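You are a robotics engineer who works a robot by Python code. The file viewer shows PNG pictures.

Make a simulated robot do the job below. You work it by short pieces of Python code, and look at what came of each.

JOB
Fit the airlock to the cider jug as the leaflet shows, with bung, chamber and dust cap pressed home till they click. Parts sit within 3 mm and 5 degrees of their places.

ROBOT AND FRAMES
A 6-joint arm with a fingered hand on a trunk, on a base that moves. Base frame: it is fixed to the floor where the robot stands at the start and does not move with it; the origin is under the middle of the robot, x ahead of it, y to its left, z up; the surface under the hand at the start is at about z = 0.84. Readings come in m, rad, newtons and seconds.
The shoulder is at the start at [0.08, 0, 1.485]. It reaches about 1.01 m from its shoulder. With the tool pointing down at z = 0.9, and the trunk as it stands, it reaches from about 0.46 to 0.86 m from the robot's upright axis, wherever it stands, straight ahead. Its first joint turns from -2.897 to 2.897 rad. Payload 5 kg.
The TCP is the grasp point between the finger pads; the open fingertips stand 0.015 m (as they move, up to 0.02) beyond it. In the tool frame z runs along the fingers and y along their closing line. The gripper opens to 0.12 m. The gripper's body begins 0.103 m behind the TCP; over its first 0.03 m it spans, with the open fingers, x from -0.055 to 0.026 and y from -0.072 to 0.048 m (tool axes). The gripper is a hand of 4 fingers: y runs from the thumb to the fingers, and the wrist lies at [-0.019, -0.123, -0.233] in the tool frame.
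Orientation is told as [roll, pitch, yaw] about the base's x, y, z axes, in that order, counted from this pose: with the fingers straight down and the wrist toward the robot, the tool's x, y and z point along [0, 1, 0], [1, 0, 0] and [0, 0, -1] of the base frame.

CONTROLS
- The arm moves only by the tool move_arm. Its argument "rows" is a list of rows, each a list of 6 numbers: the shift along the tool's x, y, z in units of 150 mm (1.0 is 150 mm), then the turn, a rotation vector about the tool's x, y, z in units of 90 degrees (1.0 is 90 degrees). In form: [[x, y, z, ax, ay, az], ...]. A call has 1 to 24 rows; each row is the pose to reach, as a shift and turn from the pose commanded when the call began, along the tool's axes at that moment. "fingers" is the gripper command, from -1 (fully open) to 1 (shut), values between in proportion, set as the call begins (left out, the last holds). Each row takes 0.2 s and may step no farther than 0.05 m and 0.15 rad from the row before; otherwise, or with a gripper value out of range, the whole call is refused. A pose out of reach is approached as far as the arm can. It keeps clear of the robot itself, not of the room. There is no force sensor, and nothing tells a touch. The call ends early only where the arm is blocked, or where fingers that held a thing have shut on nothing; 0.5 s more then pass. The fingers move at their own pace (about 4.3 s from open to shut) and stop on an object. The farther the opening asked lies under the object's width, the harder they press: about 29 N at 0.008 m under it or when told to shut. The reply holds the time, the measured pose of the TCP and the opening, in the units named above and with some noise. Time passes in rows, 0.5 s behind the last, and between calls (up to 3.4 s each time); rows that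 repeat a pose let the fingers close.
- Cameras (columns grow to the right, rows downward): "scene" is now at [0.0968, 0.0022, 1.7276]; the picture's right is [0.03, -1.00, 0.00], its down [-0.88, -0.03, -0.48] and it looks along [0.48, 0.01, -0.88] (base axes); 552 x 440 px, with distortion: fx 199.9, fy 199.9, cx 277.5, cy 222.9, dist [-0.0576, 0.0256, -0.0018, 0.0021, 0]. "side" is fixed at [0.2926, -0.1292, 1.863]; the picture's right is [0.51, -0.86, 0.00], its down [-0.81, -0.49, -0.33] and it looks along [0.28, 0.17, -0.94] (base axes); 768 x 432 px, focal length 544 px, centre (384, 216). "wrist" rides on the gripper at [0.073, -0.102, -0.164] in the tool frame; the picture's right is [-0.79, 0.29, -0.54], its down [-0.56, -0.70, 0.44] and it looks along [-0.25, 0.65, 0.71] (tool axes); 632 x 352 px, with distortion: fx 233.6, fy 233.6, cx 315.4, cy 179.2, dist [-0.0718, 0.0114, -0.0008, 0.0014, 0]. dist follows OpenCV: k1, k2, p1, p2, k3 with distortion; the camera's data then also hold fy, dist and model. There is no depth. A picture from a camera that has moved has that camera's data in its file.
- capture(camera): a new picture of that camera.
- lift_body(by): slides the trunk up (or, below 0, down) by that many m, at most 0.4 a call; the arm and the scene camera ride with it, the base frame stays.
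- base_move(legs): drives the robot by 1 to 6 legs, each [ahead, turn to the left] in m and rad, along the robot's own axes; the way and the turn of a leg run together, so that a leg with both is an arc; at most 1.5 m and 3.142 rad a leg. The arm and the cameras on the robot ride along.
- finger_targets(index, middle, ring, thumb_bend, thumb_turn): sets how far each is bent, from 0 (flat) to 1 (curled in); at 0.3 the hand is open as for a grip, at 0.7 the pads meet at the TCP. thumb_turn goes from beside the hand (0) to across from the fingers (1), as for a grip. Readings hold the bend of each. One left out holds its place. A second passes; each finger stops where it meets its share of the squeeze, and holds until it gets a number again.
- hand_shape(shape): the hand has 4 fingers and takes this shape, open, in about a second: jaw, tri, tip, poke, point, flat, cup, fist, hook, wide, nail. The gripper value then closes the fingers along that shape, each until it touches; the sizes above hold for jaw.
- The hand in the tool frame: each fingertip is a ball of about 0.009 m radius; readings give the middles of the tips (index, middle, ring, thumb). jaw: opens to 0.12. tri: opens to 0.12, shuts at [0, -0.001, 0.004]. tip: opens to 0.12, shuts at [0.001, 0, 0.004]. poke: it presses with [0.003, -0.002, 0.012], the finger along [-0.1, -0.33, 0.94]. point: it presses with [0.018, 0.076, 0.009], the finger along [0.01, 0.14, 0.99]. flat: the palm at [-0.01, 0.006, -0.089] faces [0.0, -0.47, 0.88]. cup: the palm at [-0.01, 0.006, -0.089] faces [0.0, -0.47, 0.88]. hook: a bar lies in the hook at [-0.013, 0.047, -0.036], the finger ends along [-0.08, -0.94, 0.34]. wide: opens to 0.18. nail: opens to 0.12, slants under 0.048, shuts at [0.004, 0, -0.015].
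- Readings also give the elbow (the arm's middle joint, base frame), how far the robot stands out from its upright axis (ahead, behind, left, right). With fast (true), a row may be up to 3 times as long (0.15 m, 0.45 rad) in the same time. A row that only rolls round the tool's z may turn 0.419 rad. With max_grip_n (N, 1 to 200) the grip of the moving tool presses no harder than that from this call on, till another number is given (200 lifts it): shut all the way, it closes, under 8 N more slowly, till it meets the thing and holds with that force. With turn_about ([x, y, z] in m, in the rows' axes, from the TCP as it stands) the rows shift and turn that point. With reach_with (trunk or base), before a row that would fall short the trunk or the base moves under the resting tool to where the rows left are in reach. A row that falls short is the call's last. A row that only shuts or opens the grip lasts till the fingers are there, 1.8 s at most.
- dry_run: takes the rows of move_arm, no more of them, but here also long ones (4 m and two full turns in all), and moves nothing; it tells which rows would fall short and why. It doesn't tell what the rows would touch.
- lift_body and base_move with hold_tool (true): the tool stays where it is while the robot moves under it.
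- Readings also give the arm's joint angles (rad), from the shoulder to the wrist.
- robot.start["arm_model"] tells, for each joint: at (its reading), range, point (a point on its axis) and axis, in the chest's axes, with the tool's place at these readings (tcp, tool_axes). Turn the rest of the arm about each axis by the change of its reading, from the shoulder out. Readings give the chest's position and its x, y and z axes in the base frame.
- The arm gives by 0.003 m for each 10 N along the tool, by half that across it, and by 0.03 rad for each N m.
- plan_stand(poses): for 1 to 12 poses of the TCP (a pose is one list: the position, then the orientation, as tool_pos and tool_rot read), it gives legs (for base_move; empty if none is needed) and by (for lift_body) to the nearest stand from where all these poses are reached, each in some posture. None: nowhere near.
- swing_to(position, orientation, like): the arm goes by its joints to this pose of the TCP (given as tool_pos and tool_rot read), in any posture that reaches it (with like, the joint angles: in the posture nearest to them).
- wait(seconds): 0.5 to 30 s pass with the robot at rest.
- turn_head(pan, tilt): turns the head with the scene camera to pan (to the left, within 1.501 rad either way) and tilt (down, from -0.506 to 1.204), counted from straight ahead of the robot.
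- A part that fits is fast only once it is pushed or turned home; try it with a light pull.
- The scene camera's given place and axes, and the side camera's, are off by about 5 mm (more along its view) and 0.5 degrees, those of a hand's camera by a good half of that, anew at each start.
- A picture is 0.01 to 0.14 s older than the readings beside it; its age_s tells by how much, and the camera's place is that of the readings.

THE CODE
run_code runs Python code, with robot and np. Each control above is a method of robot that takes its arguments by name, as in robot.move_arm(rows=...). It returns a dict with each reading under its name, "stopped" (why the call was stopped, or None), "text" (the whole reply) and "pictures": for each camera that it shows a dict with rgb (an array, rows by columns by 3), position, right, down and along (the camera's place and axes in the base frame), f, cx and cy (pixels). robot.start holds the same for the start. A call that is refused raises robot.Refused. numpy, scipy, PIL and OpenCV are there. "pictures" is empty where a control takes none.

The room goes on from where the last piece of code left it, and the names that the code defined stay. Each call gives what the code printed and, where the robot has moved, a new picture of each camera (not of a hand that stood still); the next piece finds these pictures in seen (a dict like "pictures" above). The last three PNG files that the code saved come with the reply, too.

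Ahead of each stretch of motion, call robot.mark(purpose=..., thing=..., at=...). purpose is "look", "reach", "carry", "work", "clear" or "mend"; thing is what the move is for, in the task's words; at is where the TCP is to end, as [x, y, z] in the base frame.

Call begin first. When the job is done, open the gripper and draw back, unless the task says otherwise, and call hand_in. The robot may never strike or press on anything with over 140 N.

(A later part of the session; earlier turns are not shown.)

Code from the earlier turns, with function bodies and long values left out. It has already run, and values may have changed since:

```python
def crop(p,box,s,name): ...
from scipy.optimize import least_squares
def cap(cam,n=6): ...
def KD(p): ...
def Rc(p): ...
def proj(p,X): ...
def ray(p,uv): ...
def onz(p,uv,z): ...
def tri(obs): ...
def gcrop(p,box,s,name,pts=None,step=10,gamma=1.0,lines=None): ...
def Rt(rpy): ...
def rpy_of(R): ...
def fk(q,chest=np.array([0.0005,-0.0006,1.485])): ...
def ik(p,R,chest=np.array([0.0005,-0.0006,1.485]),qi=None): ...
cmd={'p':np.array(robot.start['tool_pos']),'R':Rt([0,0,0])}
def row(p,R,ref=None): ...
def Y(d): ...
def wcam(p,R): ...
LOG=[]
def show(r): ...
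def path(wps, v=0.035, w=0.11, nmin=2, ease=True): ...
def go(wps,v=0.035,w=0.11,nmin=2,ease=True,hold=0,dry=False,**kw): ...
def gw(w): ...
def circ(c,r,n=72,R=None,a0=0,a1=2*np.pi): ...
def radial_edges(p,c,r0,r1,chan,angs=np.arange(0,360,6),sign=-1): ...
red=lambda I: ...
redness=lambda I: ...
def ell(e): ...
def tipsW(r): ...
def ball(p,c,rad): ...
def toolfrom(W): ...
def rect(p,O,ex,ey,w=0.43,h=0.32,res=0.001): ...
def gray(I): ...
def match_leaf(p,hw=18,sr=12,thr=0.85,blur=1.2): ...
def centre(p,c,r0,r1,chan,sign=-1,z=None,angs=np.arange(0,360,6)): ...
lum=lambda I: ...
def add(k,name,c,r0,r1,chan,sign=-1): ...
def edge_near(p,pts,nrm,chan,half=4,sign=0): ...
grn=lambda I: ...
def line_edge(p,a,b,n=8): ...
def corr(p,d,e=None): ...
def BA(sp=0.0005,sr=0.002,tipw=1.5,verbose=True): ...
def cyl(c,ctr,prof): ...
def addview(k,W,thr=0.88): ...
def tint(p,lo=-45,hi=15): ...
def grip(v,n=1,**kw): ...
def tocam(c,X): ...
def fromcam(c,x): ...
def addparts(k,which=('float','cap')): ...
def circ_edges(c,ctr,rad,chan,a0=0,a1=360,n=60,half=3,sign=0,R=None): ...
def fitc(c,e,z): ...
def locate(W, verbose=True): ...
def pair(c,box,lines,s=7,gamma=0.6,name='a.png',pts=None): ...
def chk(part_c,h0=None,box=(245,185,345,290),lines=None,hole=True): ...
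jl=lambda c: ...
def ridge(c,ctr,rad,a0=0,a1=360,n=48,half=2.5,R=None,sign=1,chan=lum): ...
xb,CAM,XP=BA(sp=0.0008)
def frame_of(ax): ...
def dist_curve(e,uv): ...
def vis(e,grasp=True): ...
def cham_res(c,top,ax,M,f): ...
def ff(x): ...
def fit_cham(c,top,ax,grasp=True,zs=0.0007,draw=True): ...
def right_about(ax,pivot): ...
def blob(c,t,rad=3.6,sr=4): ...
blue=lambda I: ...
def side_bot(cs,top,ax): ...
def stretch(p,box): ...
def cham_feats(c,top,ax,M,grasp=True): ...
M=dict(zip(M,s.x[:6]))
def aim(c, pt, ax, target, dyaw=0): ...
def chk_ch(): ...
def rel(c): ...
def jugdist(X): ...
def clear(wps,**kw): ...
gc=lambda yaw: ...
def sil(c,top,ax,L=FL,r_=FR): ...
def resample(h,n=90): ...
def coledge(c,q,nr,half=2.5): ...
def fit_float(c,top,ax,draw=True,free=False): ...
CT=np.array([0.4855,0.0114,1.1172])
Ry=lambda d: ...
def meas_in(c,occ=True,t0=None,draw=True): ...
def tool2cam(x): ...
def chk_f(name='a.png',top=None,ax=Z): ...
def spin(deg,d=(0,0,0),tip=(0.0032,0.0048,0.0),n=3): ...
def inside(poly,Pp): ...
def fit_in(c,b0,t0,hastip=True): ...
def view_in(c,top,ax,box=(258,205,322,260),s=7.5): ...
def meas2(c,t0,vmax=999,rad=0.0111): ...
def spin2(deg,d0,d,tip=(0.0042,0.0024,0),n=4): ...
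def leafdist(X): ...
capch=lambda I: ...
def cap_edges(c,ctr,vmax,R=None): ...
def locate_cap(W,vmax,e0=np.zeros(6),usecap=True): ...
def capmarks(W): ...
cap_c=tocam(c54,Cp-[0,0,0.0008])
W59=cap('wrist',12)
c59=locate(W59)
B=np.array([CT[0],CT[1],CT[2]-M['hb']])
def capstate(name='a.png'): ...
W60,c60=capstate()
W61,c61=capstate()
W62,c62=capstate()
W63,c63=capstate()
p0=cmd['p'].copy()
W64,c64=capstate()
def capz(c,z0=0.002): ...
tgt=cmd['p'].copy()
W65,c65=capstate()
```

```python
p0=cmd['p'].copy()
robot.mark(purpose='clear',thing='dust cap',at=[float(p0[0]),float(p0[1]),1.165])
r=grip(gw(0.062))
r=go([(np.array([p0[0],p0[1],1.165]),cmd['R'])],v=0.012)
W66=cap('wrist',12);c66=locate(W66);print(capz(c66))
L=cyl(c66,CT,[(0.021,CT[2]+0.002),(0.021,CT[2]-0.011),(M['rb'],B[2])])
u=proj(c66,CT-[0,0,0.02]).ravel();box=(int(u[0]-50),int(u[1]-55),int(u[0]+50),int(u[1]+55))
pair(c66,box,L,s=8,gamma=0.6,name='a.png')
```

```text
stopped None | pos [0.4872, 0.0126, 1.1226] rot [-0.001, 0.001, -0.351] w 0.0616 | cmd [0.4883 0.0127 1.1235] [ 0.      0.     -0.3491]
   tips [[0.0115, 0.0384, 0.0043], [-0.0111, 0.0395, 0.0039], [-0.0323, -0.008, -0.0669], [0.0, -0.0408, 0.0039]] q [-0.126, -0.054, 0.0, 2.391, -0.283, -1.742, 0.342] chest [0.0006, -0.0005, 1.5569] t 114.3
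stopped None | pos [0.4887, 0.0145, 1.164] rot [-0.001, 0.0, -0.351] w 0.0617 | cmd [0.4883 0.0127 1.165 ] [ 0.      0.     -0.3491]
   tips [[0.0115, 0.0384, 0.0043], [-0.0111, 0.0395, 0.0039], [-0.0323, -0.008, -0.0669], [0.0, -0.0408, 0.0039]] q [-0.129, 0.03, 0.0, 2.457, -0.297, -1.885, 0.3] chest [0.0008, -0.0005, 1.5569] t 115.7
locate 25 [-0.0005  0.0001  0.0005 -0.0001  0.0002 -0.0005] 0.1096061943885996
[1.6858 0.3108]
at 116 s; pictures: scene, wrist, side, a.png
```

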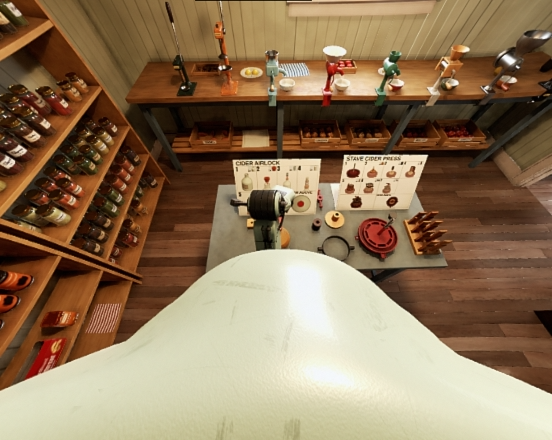

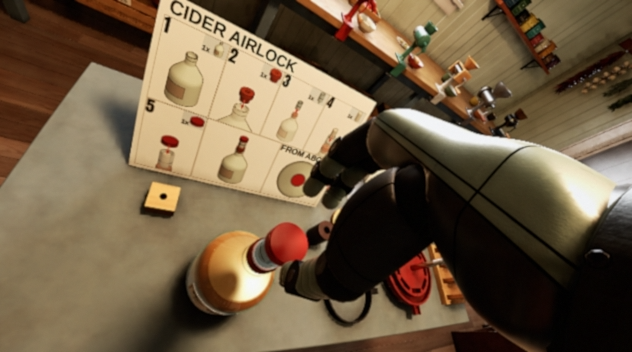

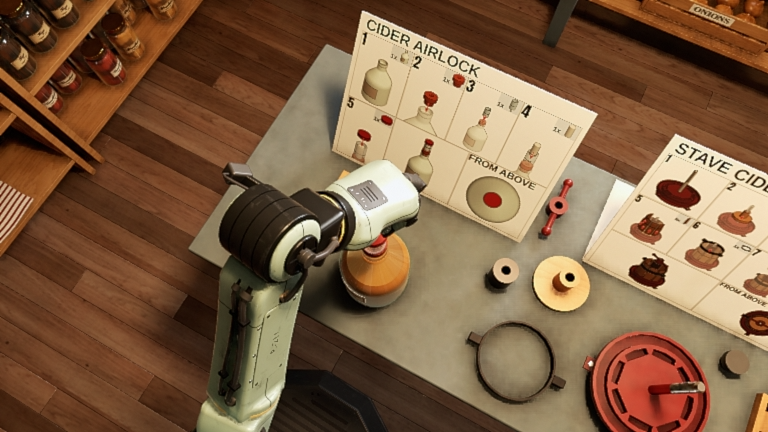

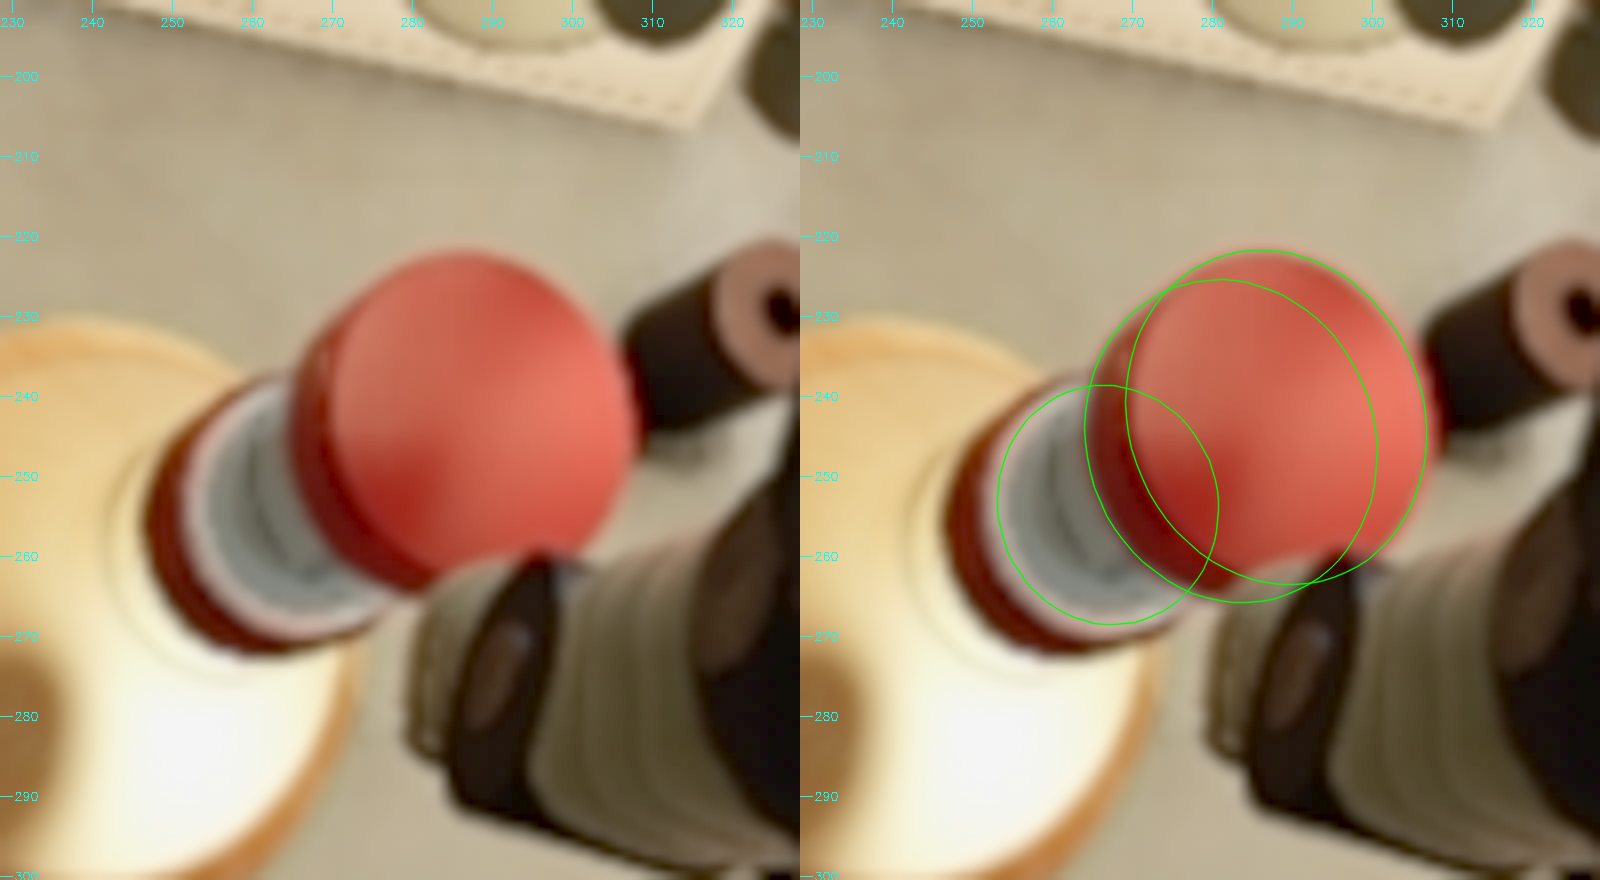

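```python
for n,c,W in((59,c59,W59),(60,c60,W60),(61,c61,W61),(62,c62,W62),(63,c63,W63),(64,c64,W64),(65,c65,W65),(66,c66,W66)):
    pc=fromcam(c,cap_c);pr=fromcam(corr(W,xb[:6]),cap_c)
    print(n,'cam-located',np.round((pc-CT)*1e3,2),'by readings',np.round((pr-CT)*1e3,2))
for a,b in LOG[-9:]:
    print(np.round((a['p']-CT)*1e3,2),'meas-cmd',np.round((np.array(b['tool_pos'])-a['p'])*1e3,2),b.get('chest_pos',b.get('chest')), b.get('joints'))
print(LOG[-1][1])
```

```text
59 cam-located [ 0.86  0.98 17.37] by readings [ 1.39  1.45 17.3 ]
60 cam-located [ 0.57  0.95 12.78] by readings [ 1.34  1.15 12.66]
61 cam-located [-0.49 -0.2  11.74] by readings [-0.38 -0.7  12.5 ]
62 cam-located [-0.68 -0.42  6.83] by readings [0.41 0.47 5.94]
63 cam-located [-0.02 -0.12  1.22] by readings [0.79 0.29 0.65]
64 cam-located [-0.07 -0.1  -0.61] by readings [-0.17  0.9  -1.73]
65 cam-located [-0.37 -0.92  1.31] by readings [-0.65 -0.92  1.12]
66 cam-located [-0.32  0.35 43.31] by readings [ 0.24  0.35 42.84]
[ 3.45  2.51 20.28] meas-cmd [ 0.05 -0.21 -0.08] None None
[ 2.85  2.01 14.98] meas-cmd [-0.65  0.09  0.72] None None
[ 2.25  1.11 14.18] meas-cmd [-1.05  0.19 -0.38] None None
[ 2.45  1.11 10.18] meas-cmd [-0.75 -0.81 -0.48] None None
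[2.75 1.31 0.98] meas-cmd [0.65 0.89 2.82] None None
[ 2.75  1.31 -3.02] meas-cmd [ 0.15 -1.01  4.52] None None
[2.75 1.31 6.3 ] meas-cmd [-0.75  0.49 -1.5 ] None None
[2.75 1.31 6.3 ] meas-cmd [-1.05 -0.11 -0.9 ] None None
[ 2.75  1.31 47.8 ] meas-cmd [ 0.45  1.79 -1.  ] None None
{'stopped': None, 'text': "clock: 115.7\ntool_pos: [0.4887, 0.0145, 1.164]\ntool_rot: [-0.001, 0.0, -0.351]\ngripper_width: 0.0617\nshape: tri\nbend: [0.5, 0.49, 0.95, 0.49, 1.0]\nfingertips: [[0.0115, 0.0384, 0.0043], [-0.0111, 0.0395, 0.0039], [-0.0323, -0.008, -0.0669], [0.0, -0.0408, 0.0039]]\njoint angles: [-0.129, 0.03, 0.0, 2.457, -0.297, -1.885, 0.3]\nelbow: [0.1321, 0.0077, 1.1505]\njoints allow a turn about the tool's z of: [0.349, -1.047]\ntrunk travel left (down, up): [-0.836, 0.004]\nrobot x, y, heading: [0.0004, -0.0007, -0.001]\nstands out: [0.564, 0.296, 0.338, 0.338]\nchest position: [0.0008, -0.0005, 1.5569]\nchest axes: [[1.0, 0.0, -0.0001], [0.0, 1.0, 0.0], [0.0001, 0.0, 1.0]]\nhead pan, tilt: [0.03, 1.072]", 'clock': 115.7, 'tool_pos': [0.4887, 0.0145, 1.164], 'tool_rot': [-0.001, 0.0, -0.351], 'gripper_width': 0.0617, 'shape': 'tri', 'bend': [0.5, 0.49, 0.95, 0.49, 1.0], 'fingertips': [[0.0115, 0.0384, 0.0043], [-0.0111, 0.0395, 0.0039], [-0.0323, -0.008, -0.0669], [0.0, -0.0408, 0.0039]], 'joint angles': [-0.129, 0.03, 0.0, 2.457, -0.297, -1.885, 0.3], 'elbow': [0.1321, 0.0077, 1.1505], "joints allow a turn about the tool's z of": [0.349, -1.047], 'trunk travel left (down, up)': [-0.836, 0.004], 'robot x, y, heading': [0.0004, -0.0007, -0.001], 'stands out': [0.564, 0.296, 0.338, 0.338], 'chest position': [0.0008, -0.0005, 1.5569], 'chest axes': [[1.0, 0.0, -0.0001], [0.0, 1.0, 0.0], [0.0001, 0.0, 1.0]], 'head pan, tilt': [0.03, 1.072]}
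at 116 s; pictures: none, as the robot has not moved
```

```python
tgt=cmd['p'].copy();tgt[2]=1.118
robot.mark(purpose='reach',thing='dust cap',at=[float(x) for x in tgt])
r=go([(tgt,cmd['R'])],v=0.012)
def st(name='a.png'):
    W=cap('wrist',14);c=locate(W);pc=fromcam(c,cap_c)
    d=c['position']-B;a=np.degrees(np.arctan2(d[1],d[0]))
    e=ridge(c,B,M['rb'],a-70,a+55,n=40,half=1.5);Q=np.array([onz(c,x,B[2]) for x in e])[:,:2]
    s=least_squares(lambda x:np.linalg.norm(Q-x,axis=1)-M['rb'],B[:2],loss='cauchy',f_scale=0.0003)
    print('hand-CT',(pc-CT)*1e3,'hand-cmd',(pc-cmd['p'])*1e3,'cap',capz(c),'foot',(s.x-B[:2])*1e3)
    pair(c,(250,180,350,290),cyl(c,CT,[(0.021,CT[2]+0.0018),(0.021,CT[2]-0.0112),(M['rb'],B[2])]),s=8,gamma=0.6,name=name)
    return W,c
W67,c67=st()
off=(fromcam(c67,cap_c)-CT)[:2]
if np.linalg.norm(off)<0.0013:
    r=grip(1,max_grip_n=22);W68,c68=st('b.png')
```

```text
stopped None | pos [0.4885, 0.0111, 1.1191] rot [-0.001, 0.001, -0.351] w 0.0617 | cmd [0.4883 0.0127 1.118 ] [ 0.      0.     -0.3491]
   tips [[0.0115, 0.0384, 0.0043], [-0.0111, 0.0395, 0.0039], [-0.0323, -0.008, -0.0669], [0.0, -0.0408, 0.0039]] q [-0.126, -0.061, 0.0, 2.381, -0.283, -1.724, 0.347] chest [0.0005, -0.0005, 1.5569] t 117.0
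locate 22 [ 0.0002 -0.0007  0.0001 -0.0023 -0.0013 -0.    ] 0.060996240278847334
hand-CT [-0.1564 -0.6487 -3.1626] hand-cmd [-2.911  -1.9611 -3.9626] cap [1.2435 0.3115] foot [-0.2178  0.0721]
stopped None | pos [0.4889, 0.0127, 1.1167] rot [-0.001, 0.001, -0.351] w 0.0331 | cmd [0.4883 0.0127 1.118 ] [ 0.      0.     -0.3491]
   tips [[0.0108, 0.0227, 0.0055], [-0.0107, 0.0251, 0.0051], [-0.0338, -0.0075, -0.0734], [0.0004, -0.028, 0.0042]] q [-0.127, -0.065, 0.0, 2.381, -0.284, -1.723, 0.349] chest [0.0007, -0.0003, 1.5569] t 119.1
locate 23 [ 0.0004 -0.0001 -0.0001 -0.0008 -0.0015 -0.0006] 0.06184743171094442
hand-CT [-0.0127 -0.1956 -2.98  ] hand-cmd [-2.7672 -1.508  -3.78  ] cap [2.5507 0.3006] foot [-0.4284  0.0325]
at 119 s; pictures: scene, wrist, side, a.png, b.png
```

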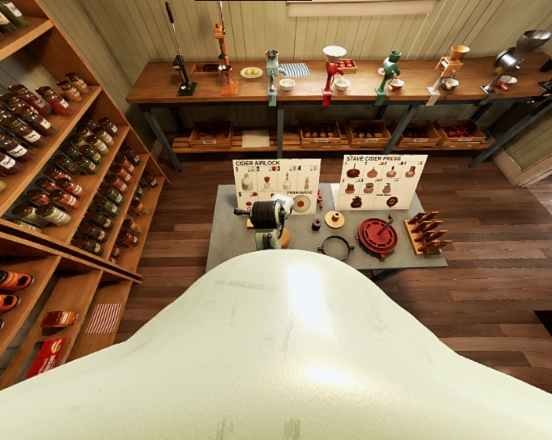

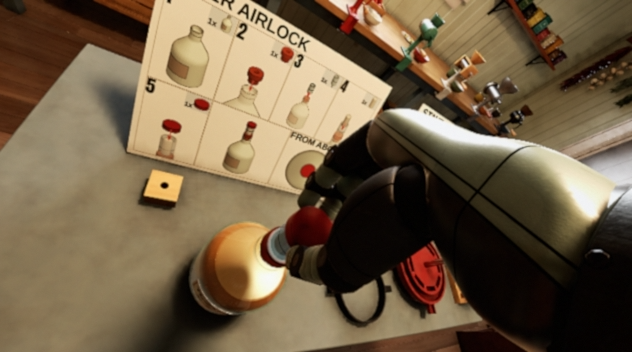

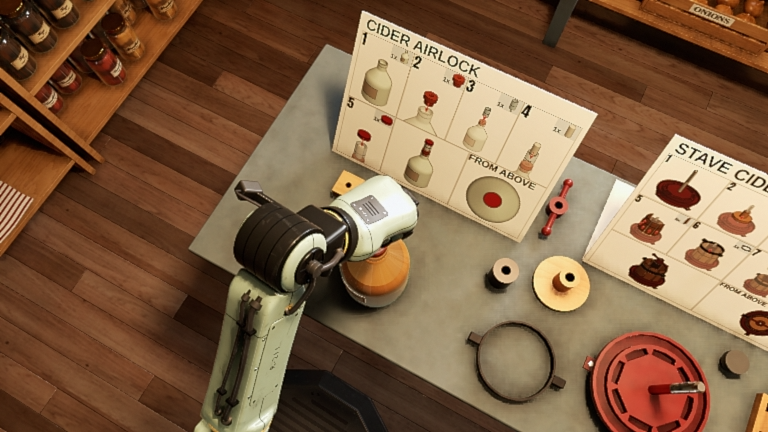

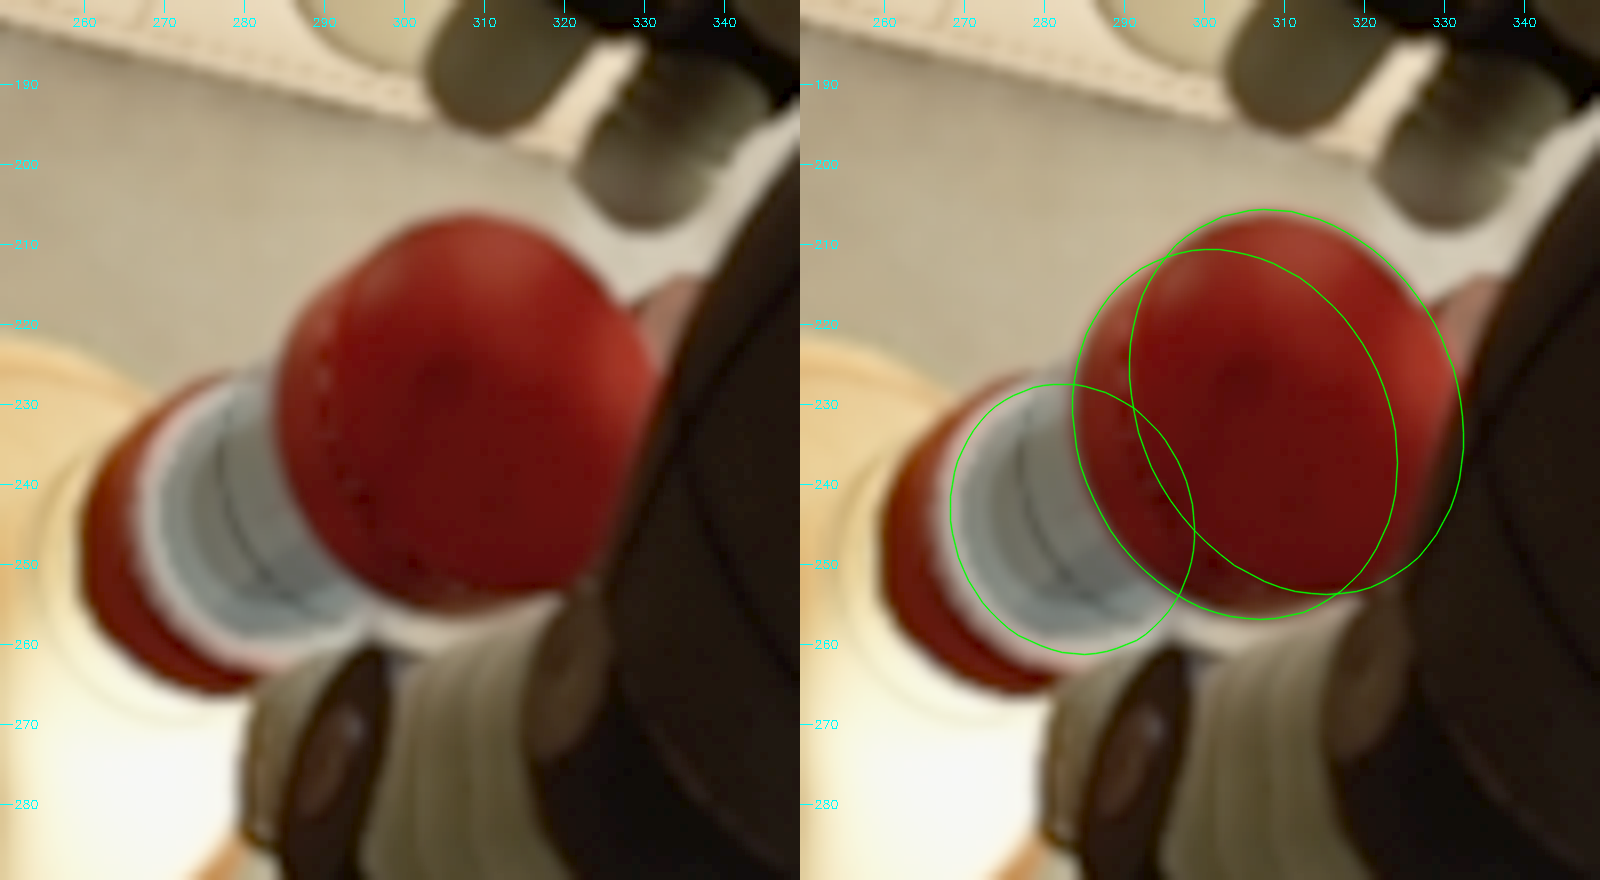

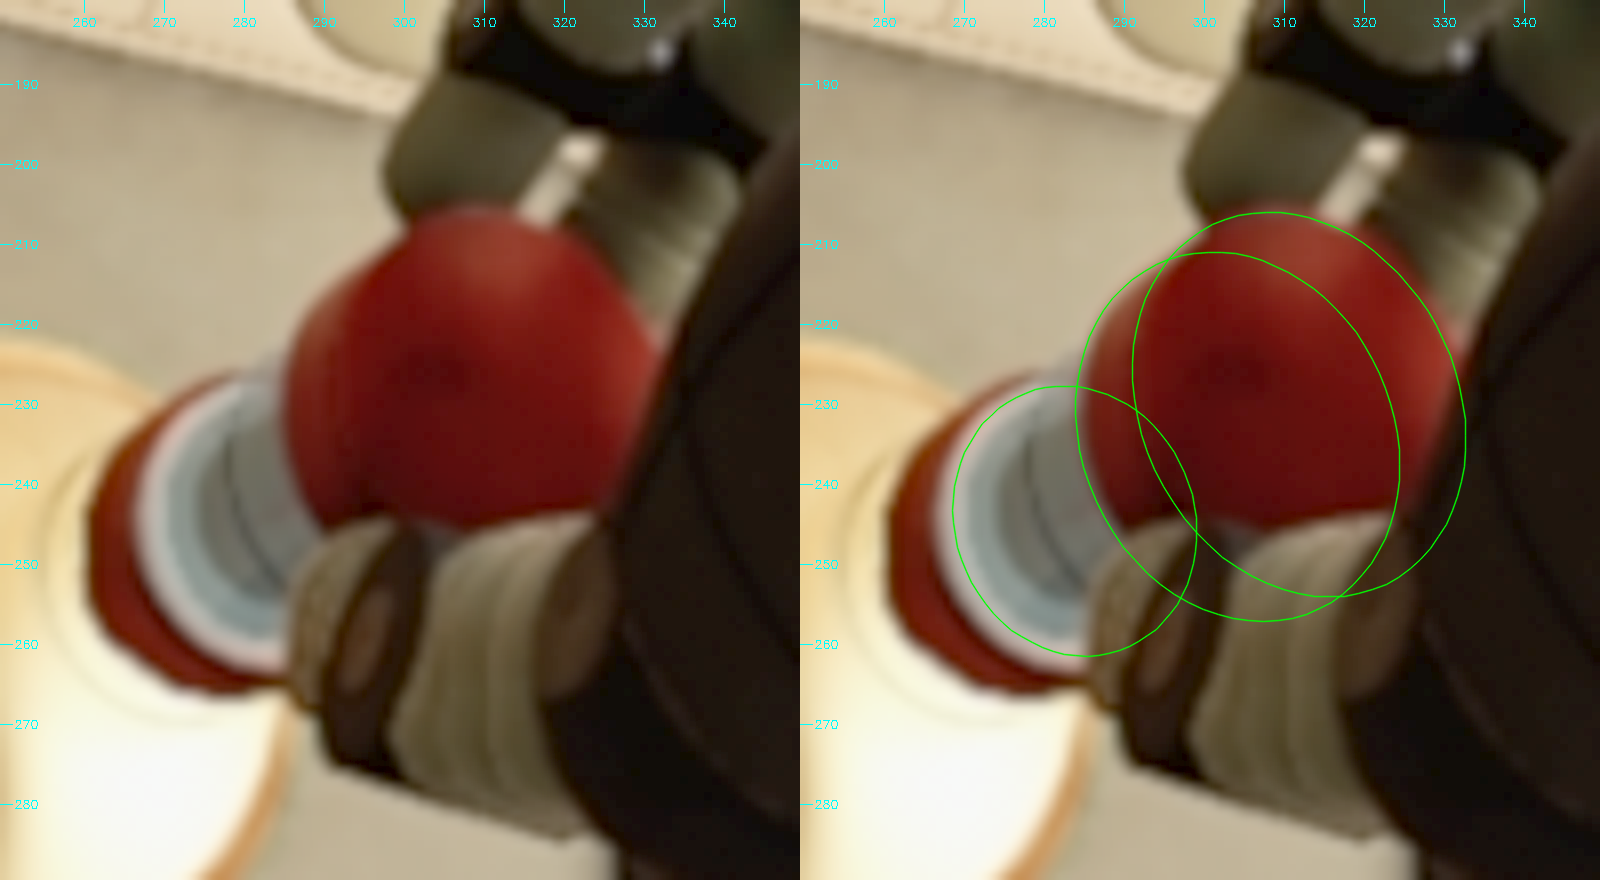

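```python
pn=cmd['p'].copy()
robot.mark(purpose='work',thing='dust cap',at=[float(x) for x in pn+[0,0,-0.0095]])
r=go([(pn+[0,0,-0.0095],cmd['R'])],v=0.002);W69,c69=st('a.png')
robot.mark(purpose='work',thing='dust cap',at=[float(x) for x in pn+[0,0,0.0012]])
```

```text
stopped None | pos [0.4882, 0.013, 1.115] rot [0.005, -0.006, -0.351] w 0.0326 | cmd [0.4883 0.0127 1.1085] [ 0.      0.     -0.3491]
   tips [[0.0111, 0.0216, 0.0038], [-0.0114, 0.0246, 0.004], [-0.0332, -0.0052, -0.0775], [0.0017, -0.0281, 0.0036]] q [-0.127, -0.07, 0.0, 2.375, -0.283, -1.705, 0.354] chest [-0.0017, 0.0008, 1.5574] t 120.5
locate 23 [-0.0003  0.      0.0001 -0.0022  0.0008 -0.0006] 0.12587320268313396
hand-CT [-0.1925 -0.1184 -4.924 ] hand-cmd [-2.947  -1.4308  3.776 ] cap [2.2423 0.6853] foot [-0.187  -0.4889]
at 121 s; pictures: scene, wrist, side, a.png
```

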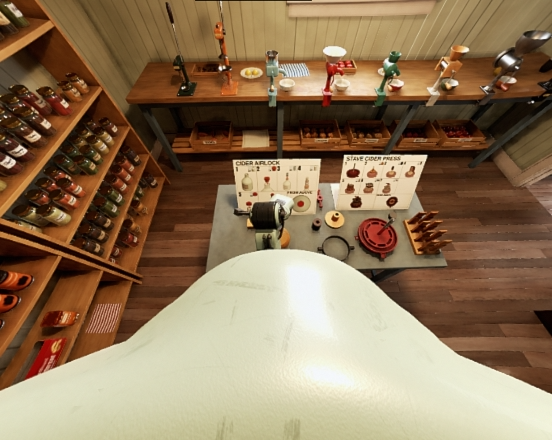

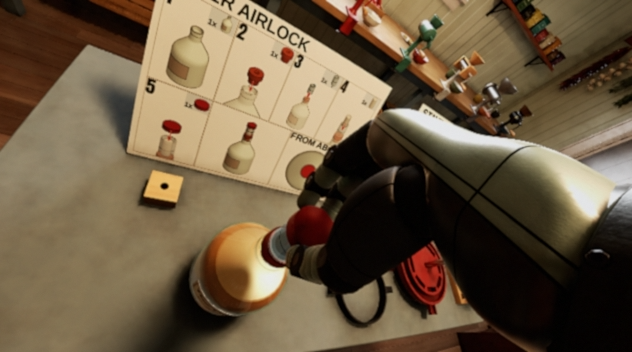

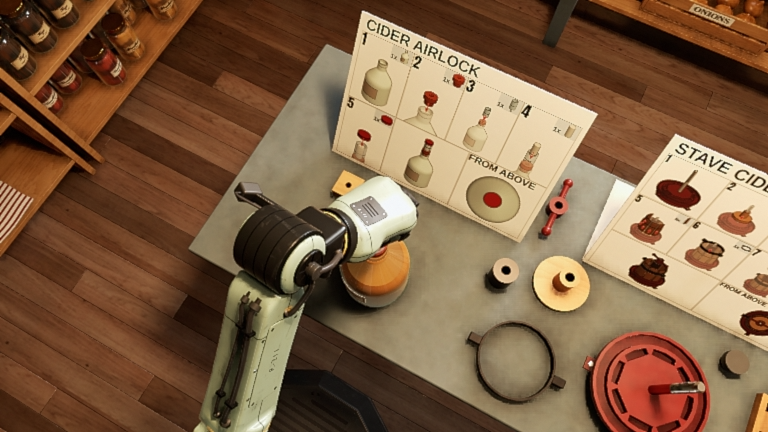

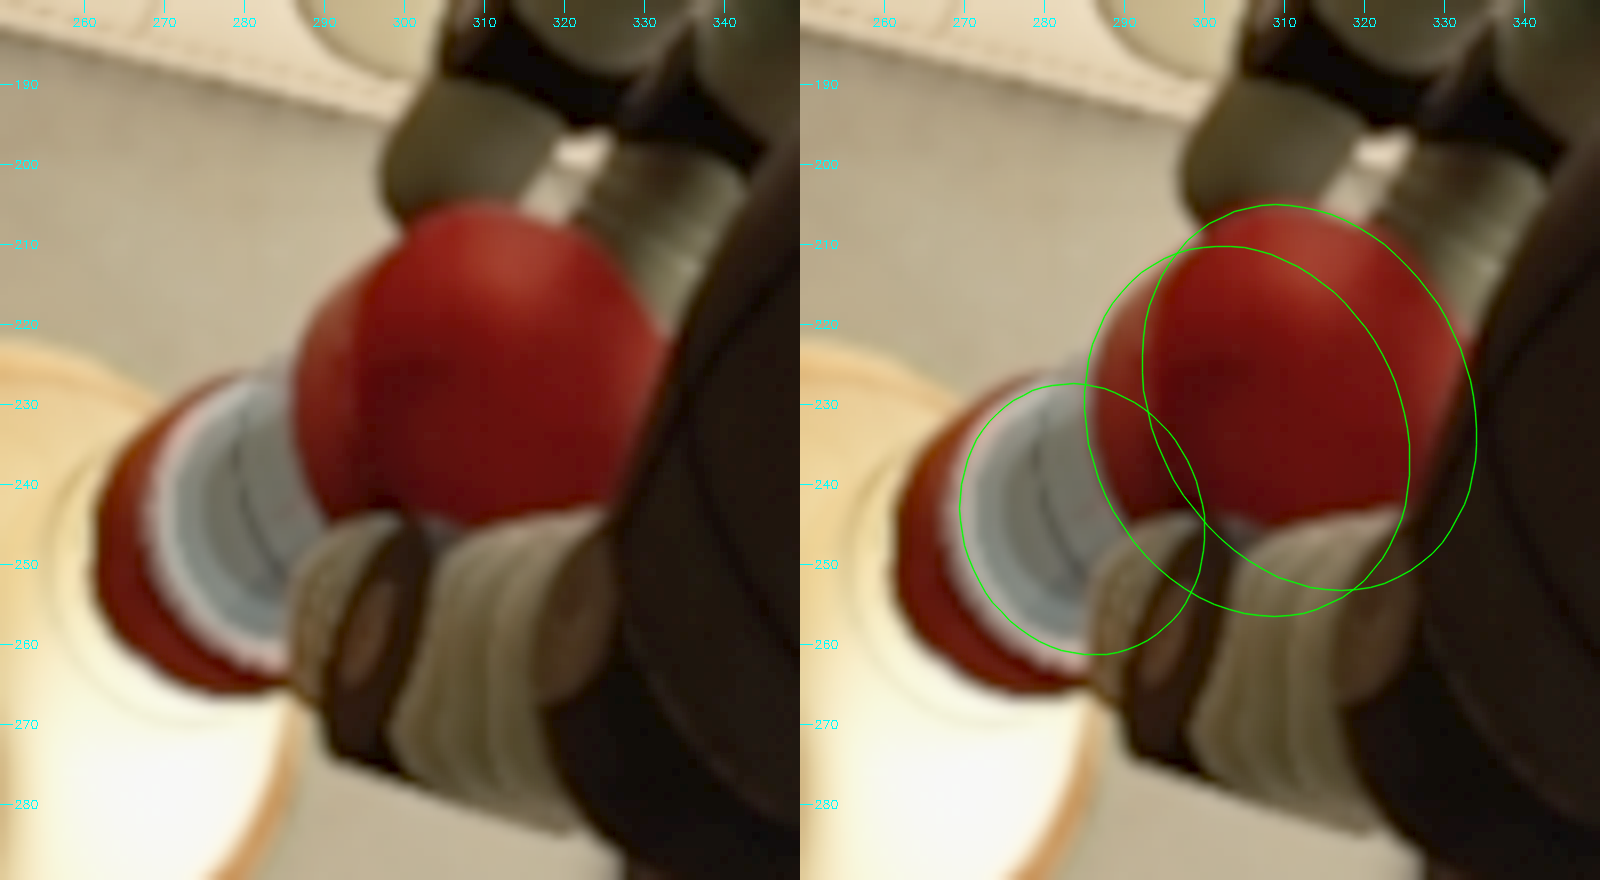

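```python
robot.mark(purpose='work',thing='dust cap',at=[float(x) for x in pn+[0,0,0.0022]])
r=go([(pn+[0,0,0.0022],cmd['R'])],v=0.002);W70,c70=st('a.png')
```

```text
stopped None | pos [0.489, 0.0143, 1.12] rot [0.001, 0.002, -0.352] w 0.0318 | cmd [0.4883 0.0127 1.1202] [ 0.      0.     -0.3491]
   tips [[0.0111, 0.0216, 0.0038], [-0.0114, 0.0246, 0.004], [-0.0332, -0.0052, -0.0775], [-0.0007, -0.0275, 0.0032]] q [-0.129, -0.059, 0.0, 2.386, -0.284, -1.731, 0.347] chest [0.0, 0.0006, 1.5572] t 122.5
locate 23 [-0.0002  0.0001  0.0002 -0.0008 -0.0009 -0.0003] 0.07822279601779539
hand-CT [-0.0465  0.0208 -0.5299] hand-cmd [-2.801  -1.2916 -3.5299] cap [5.2446 0.6719] foot [ 0.2003 -0.3972]
at 122 s; pictures: scene, wrist, side, a.png
```

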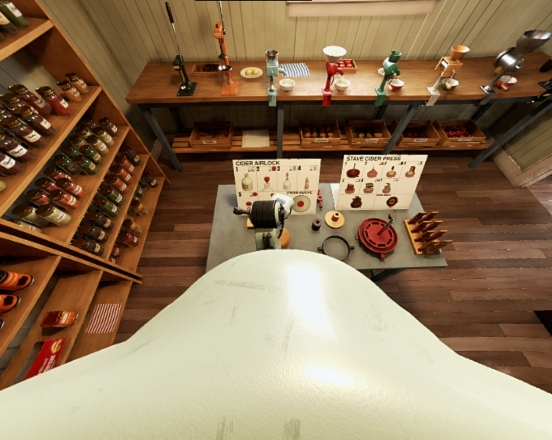

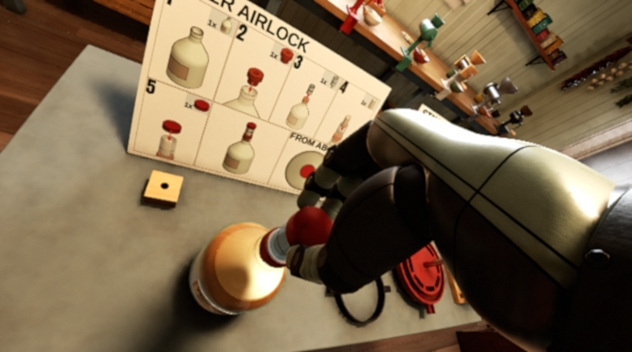

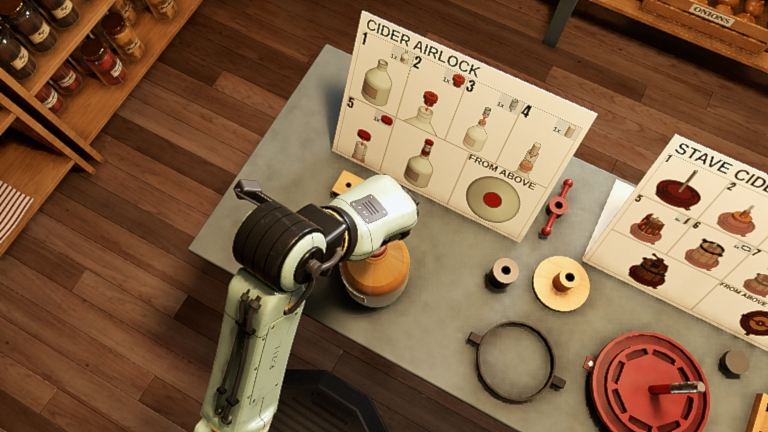

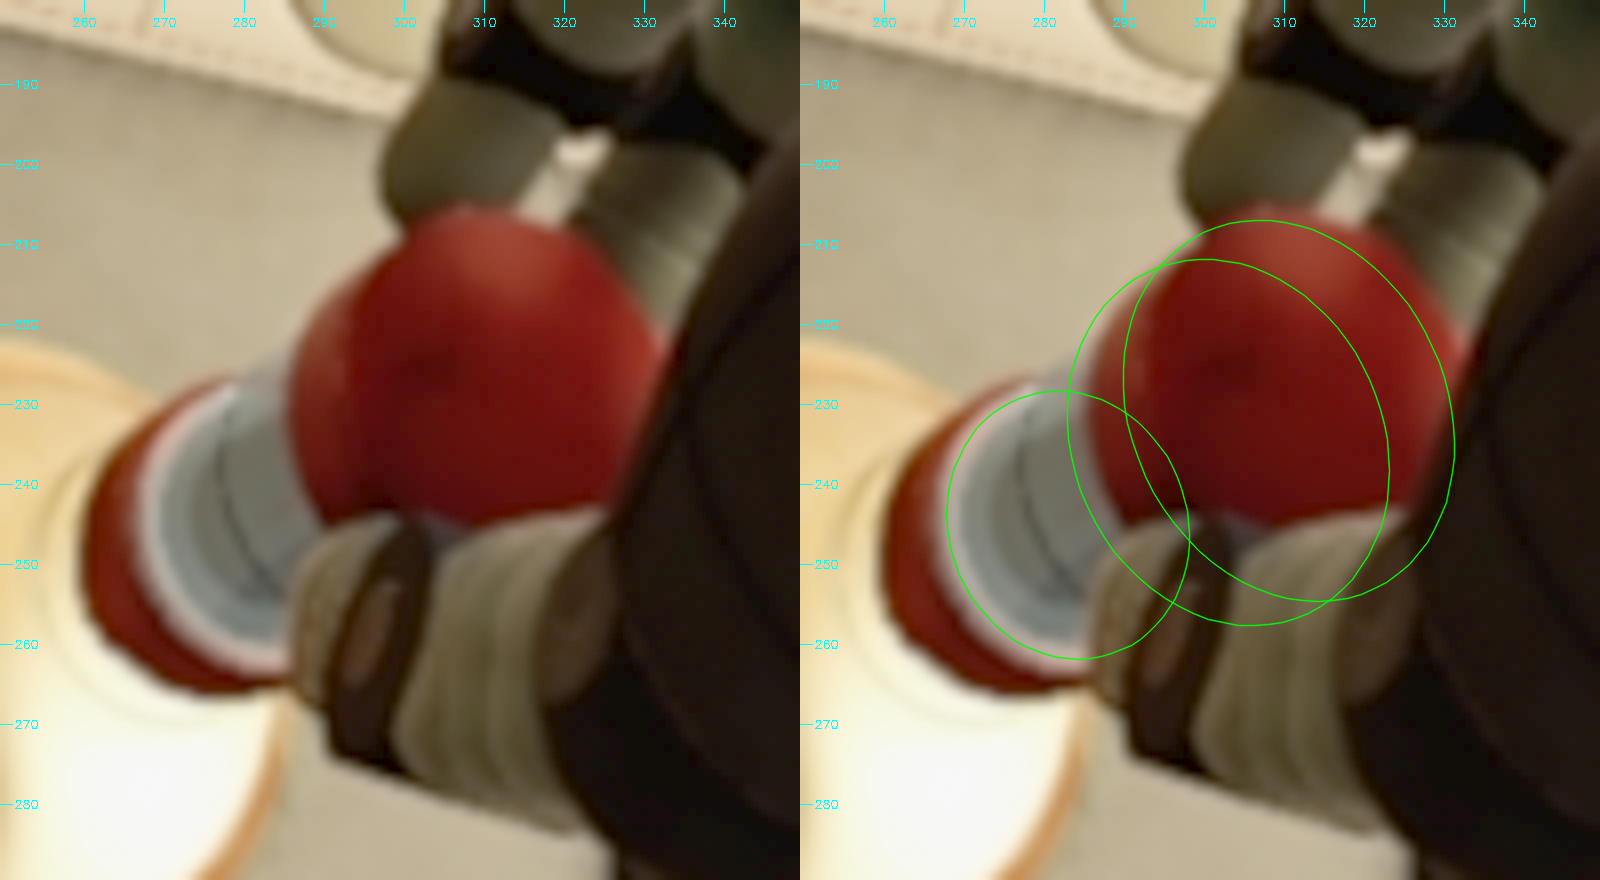

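```python
tgt=cmd['p']+[0,0,0.014]
robot.mark(purpose='mend',thing='dust cap',at=[float(x) for x in tgt])
r=go([(tgt,cmd['R'])],v=0.004)
def st(name='a.png',z0=0.002):
    W=cap('wrist',14);c=locate(W);pc=fromcam(c,cap_c)
    d=c['position']-B;a=np.degrees(np.arctan2(d[1],d[0]))
    e=ridge(c,B,M['rb'],a-70,a+55,n=40,half=2.0);Q=np.array([onz(c,x,B[2]) for x in e])[:,:2]
    s=least_squares(lambda x:np.linalg.norm(Q-x,axis=1)-M['rb'],B[:2],loss='cauchy',f_scale=0.0003)
    print('hand-CT',(pc-CT)*1e3,'hand-cmd',(pc-cmd['p'])*1e3,'cap',capz(c,z0),'foot',(s.x-B[:2])*1e3)
    pair(c,(250,180,350,290),cyl(c,CT,[(0.021,CT[2]+z0),(0.021,CT[2]+z0-0.013),(M['rb'],B[2])]),s=8,gamma=0.6,name=name)
    return W,c
W71,c71=st('a.png',0.019)
```

```text
stopped None | pos [0.4874, 0.0135, 1.1343] rot [0.001, 0.001, -0.352] w 0.0318 | cmd [0.4883 0.0127 1.1342] [ 0.      0.     -0.3491]
   tips [[0.0111, 0.0216, 0.0038], [-0.0114, 0.0246, 0.004], [-0.0332, -0.0052, -0.0775], [-0.0007, -0.0275, 0.0032]] q [-0.129, -0.033, 0.0, 2.41, -0.288, -1.778, 0.333] chest [0.0001, 0.0006, 1.5572] t 123.8
locate 24 [ 0.0001 -0.0001 -0.0002  0.0001  0.     -0.0001] 0.10387472191348725
hand-CT [-0.022   0.1551 13.4454] hand-cmd [-2.7765 -1.1573 -3.5546] cap [20.092  0.323] foot [-0.0624 -0.2909]
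at 124 s; pictures: scene, wrist, side, a.png
```

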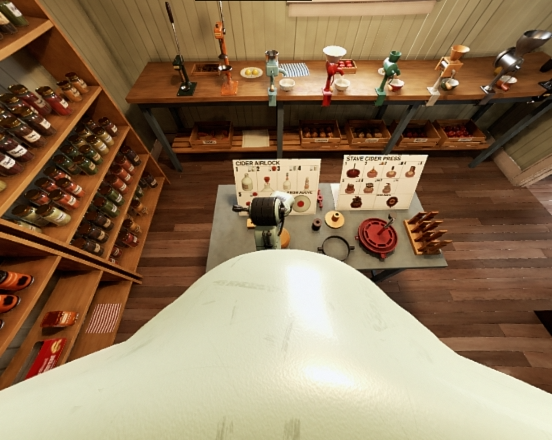

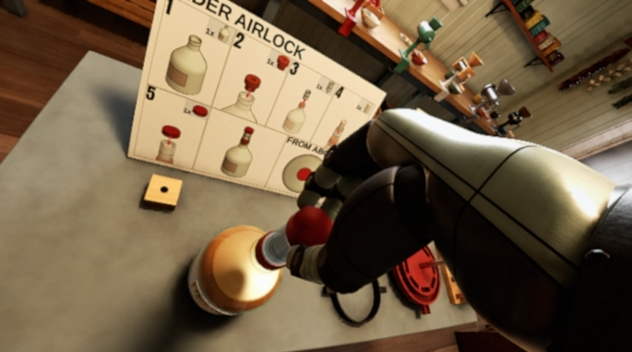

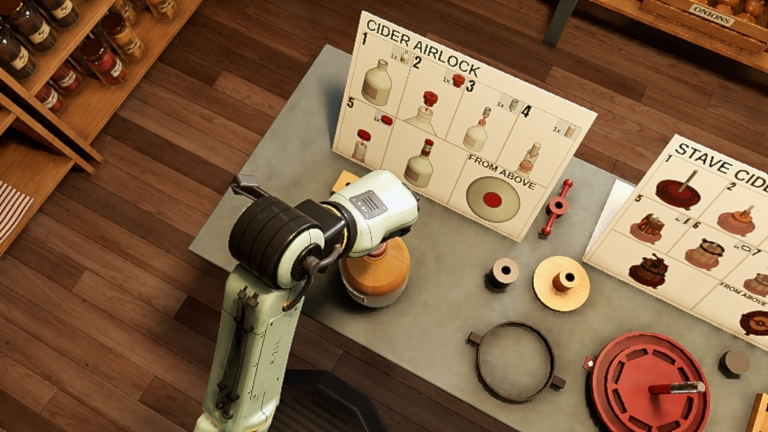

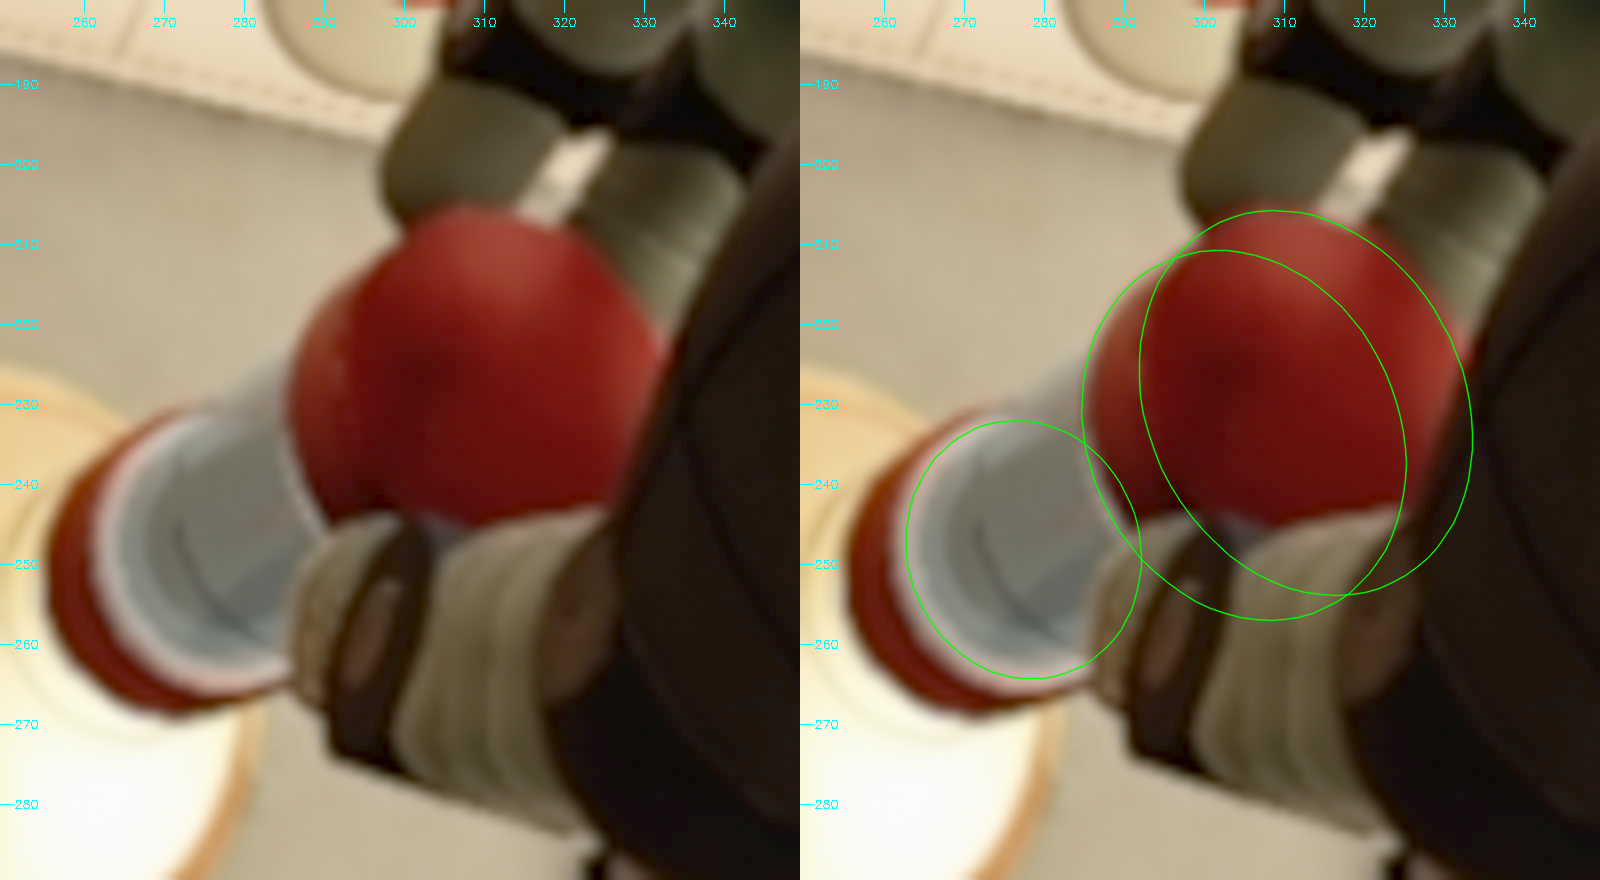

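```python
xy=cmd['p'][:2]+[0.0003,0.0004]
robot.mark(purpose='work',thing='dust cap',at=[float(xy[0]),float(xy[1]),1.1075])
r=go([(np.r_[xy,1.131],cmd['R']),(np.r_[xy,1.1250],cmd['R'])],v=0.003)
W72,c72=st('a.png',0.0105)
if (fromcam(c72,cap_c)-cmd['p'])[2]<-0.0026:
    r=go([(np.r_[xy,1.1075],cmd['R'])],v=0.002)
    W73,c73=st('b.png',0.002)
```

```text
stopped None | pos [0.4876, 0.0137, 1.1251] rot [0.001, 0.002, -0.352] w 0.0323 | cmd [0.4886 0.0131 1.125 ] [ 0.      0.     -0.3491]
   tips [[0.0121, 0.0233, 0.0046], [-0.0119, 0.0246, 0.0045], [-0.0332, -0.0052, -0.0775], [-0.001, -0.0276, 0.0028]] q [-0.129, -0.051, 0.0, 2.393, -0.286, -1.749, 0.342] chest [0.0, 0.0006, 1.5572] t 125.0
locate 23 [ 0.0004 -0.0002 -0.0007 -0.0016 -0.0003  0.0002] 0.058247656759657415
hand-CT [0.0011 0.2932 4.3941] hand-cmd [-3.0535 -1.4192 -3.4059] cap [11.0693  0.7297] foot [ 0.0387 -0.1485]
stopped None | pos [0.4885, 0.013, 1.1143] rot [0.003, -0.007, -0.352] w 0.0317 | cmd [0.4886 0.0131 1.1075] [ 0.      0.     -0.3491]
   tips [[0.0121, 0.0224, 0.0046], [-0.0111, 0.0253, 0.0039], [-0.0332, -0.0052, -0.0775], [0.0006, -0.0281, 0.0023]] q [-0.131, -0.072, 0.0, 2.375, -0.284, -1.702, 0.356] chest [-0.0021, -0.0001, 1.5567] t 127.5
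locate 23 [-0.0003 -0.0006  0.0005 -0.0019  0.0001 -0.0023] 0.12132508145967366
hand-CT [ 0.3796  1.2415 -4.7812] hand-cmd [-2.675  -0.4709  4.9188] cap [ 1.9086 -0.2438] foot [0.2628 0.1991]
at 127 s; pictures: scene, wrist, side, a.png, b.png
```

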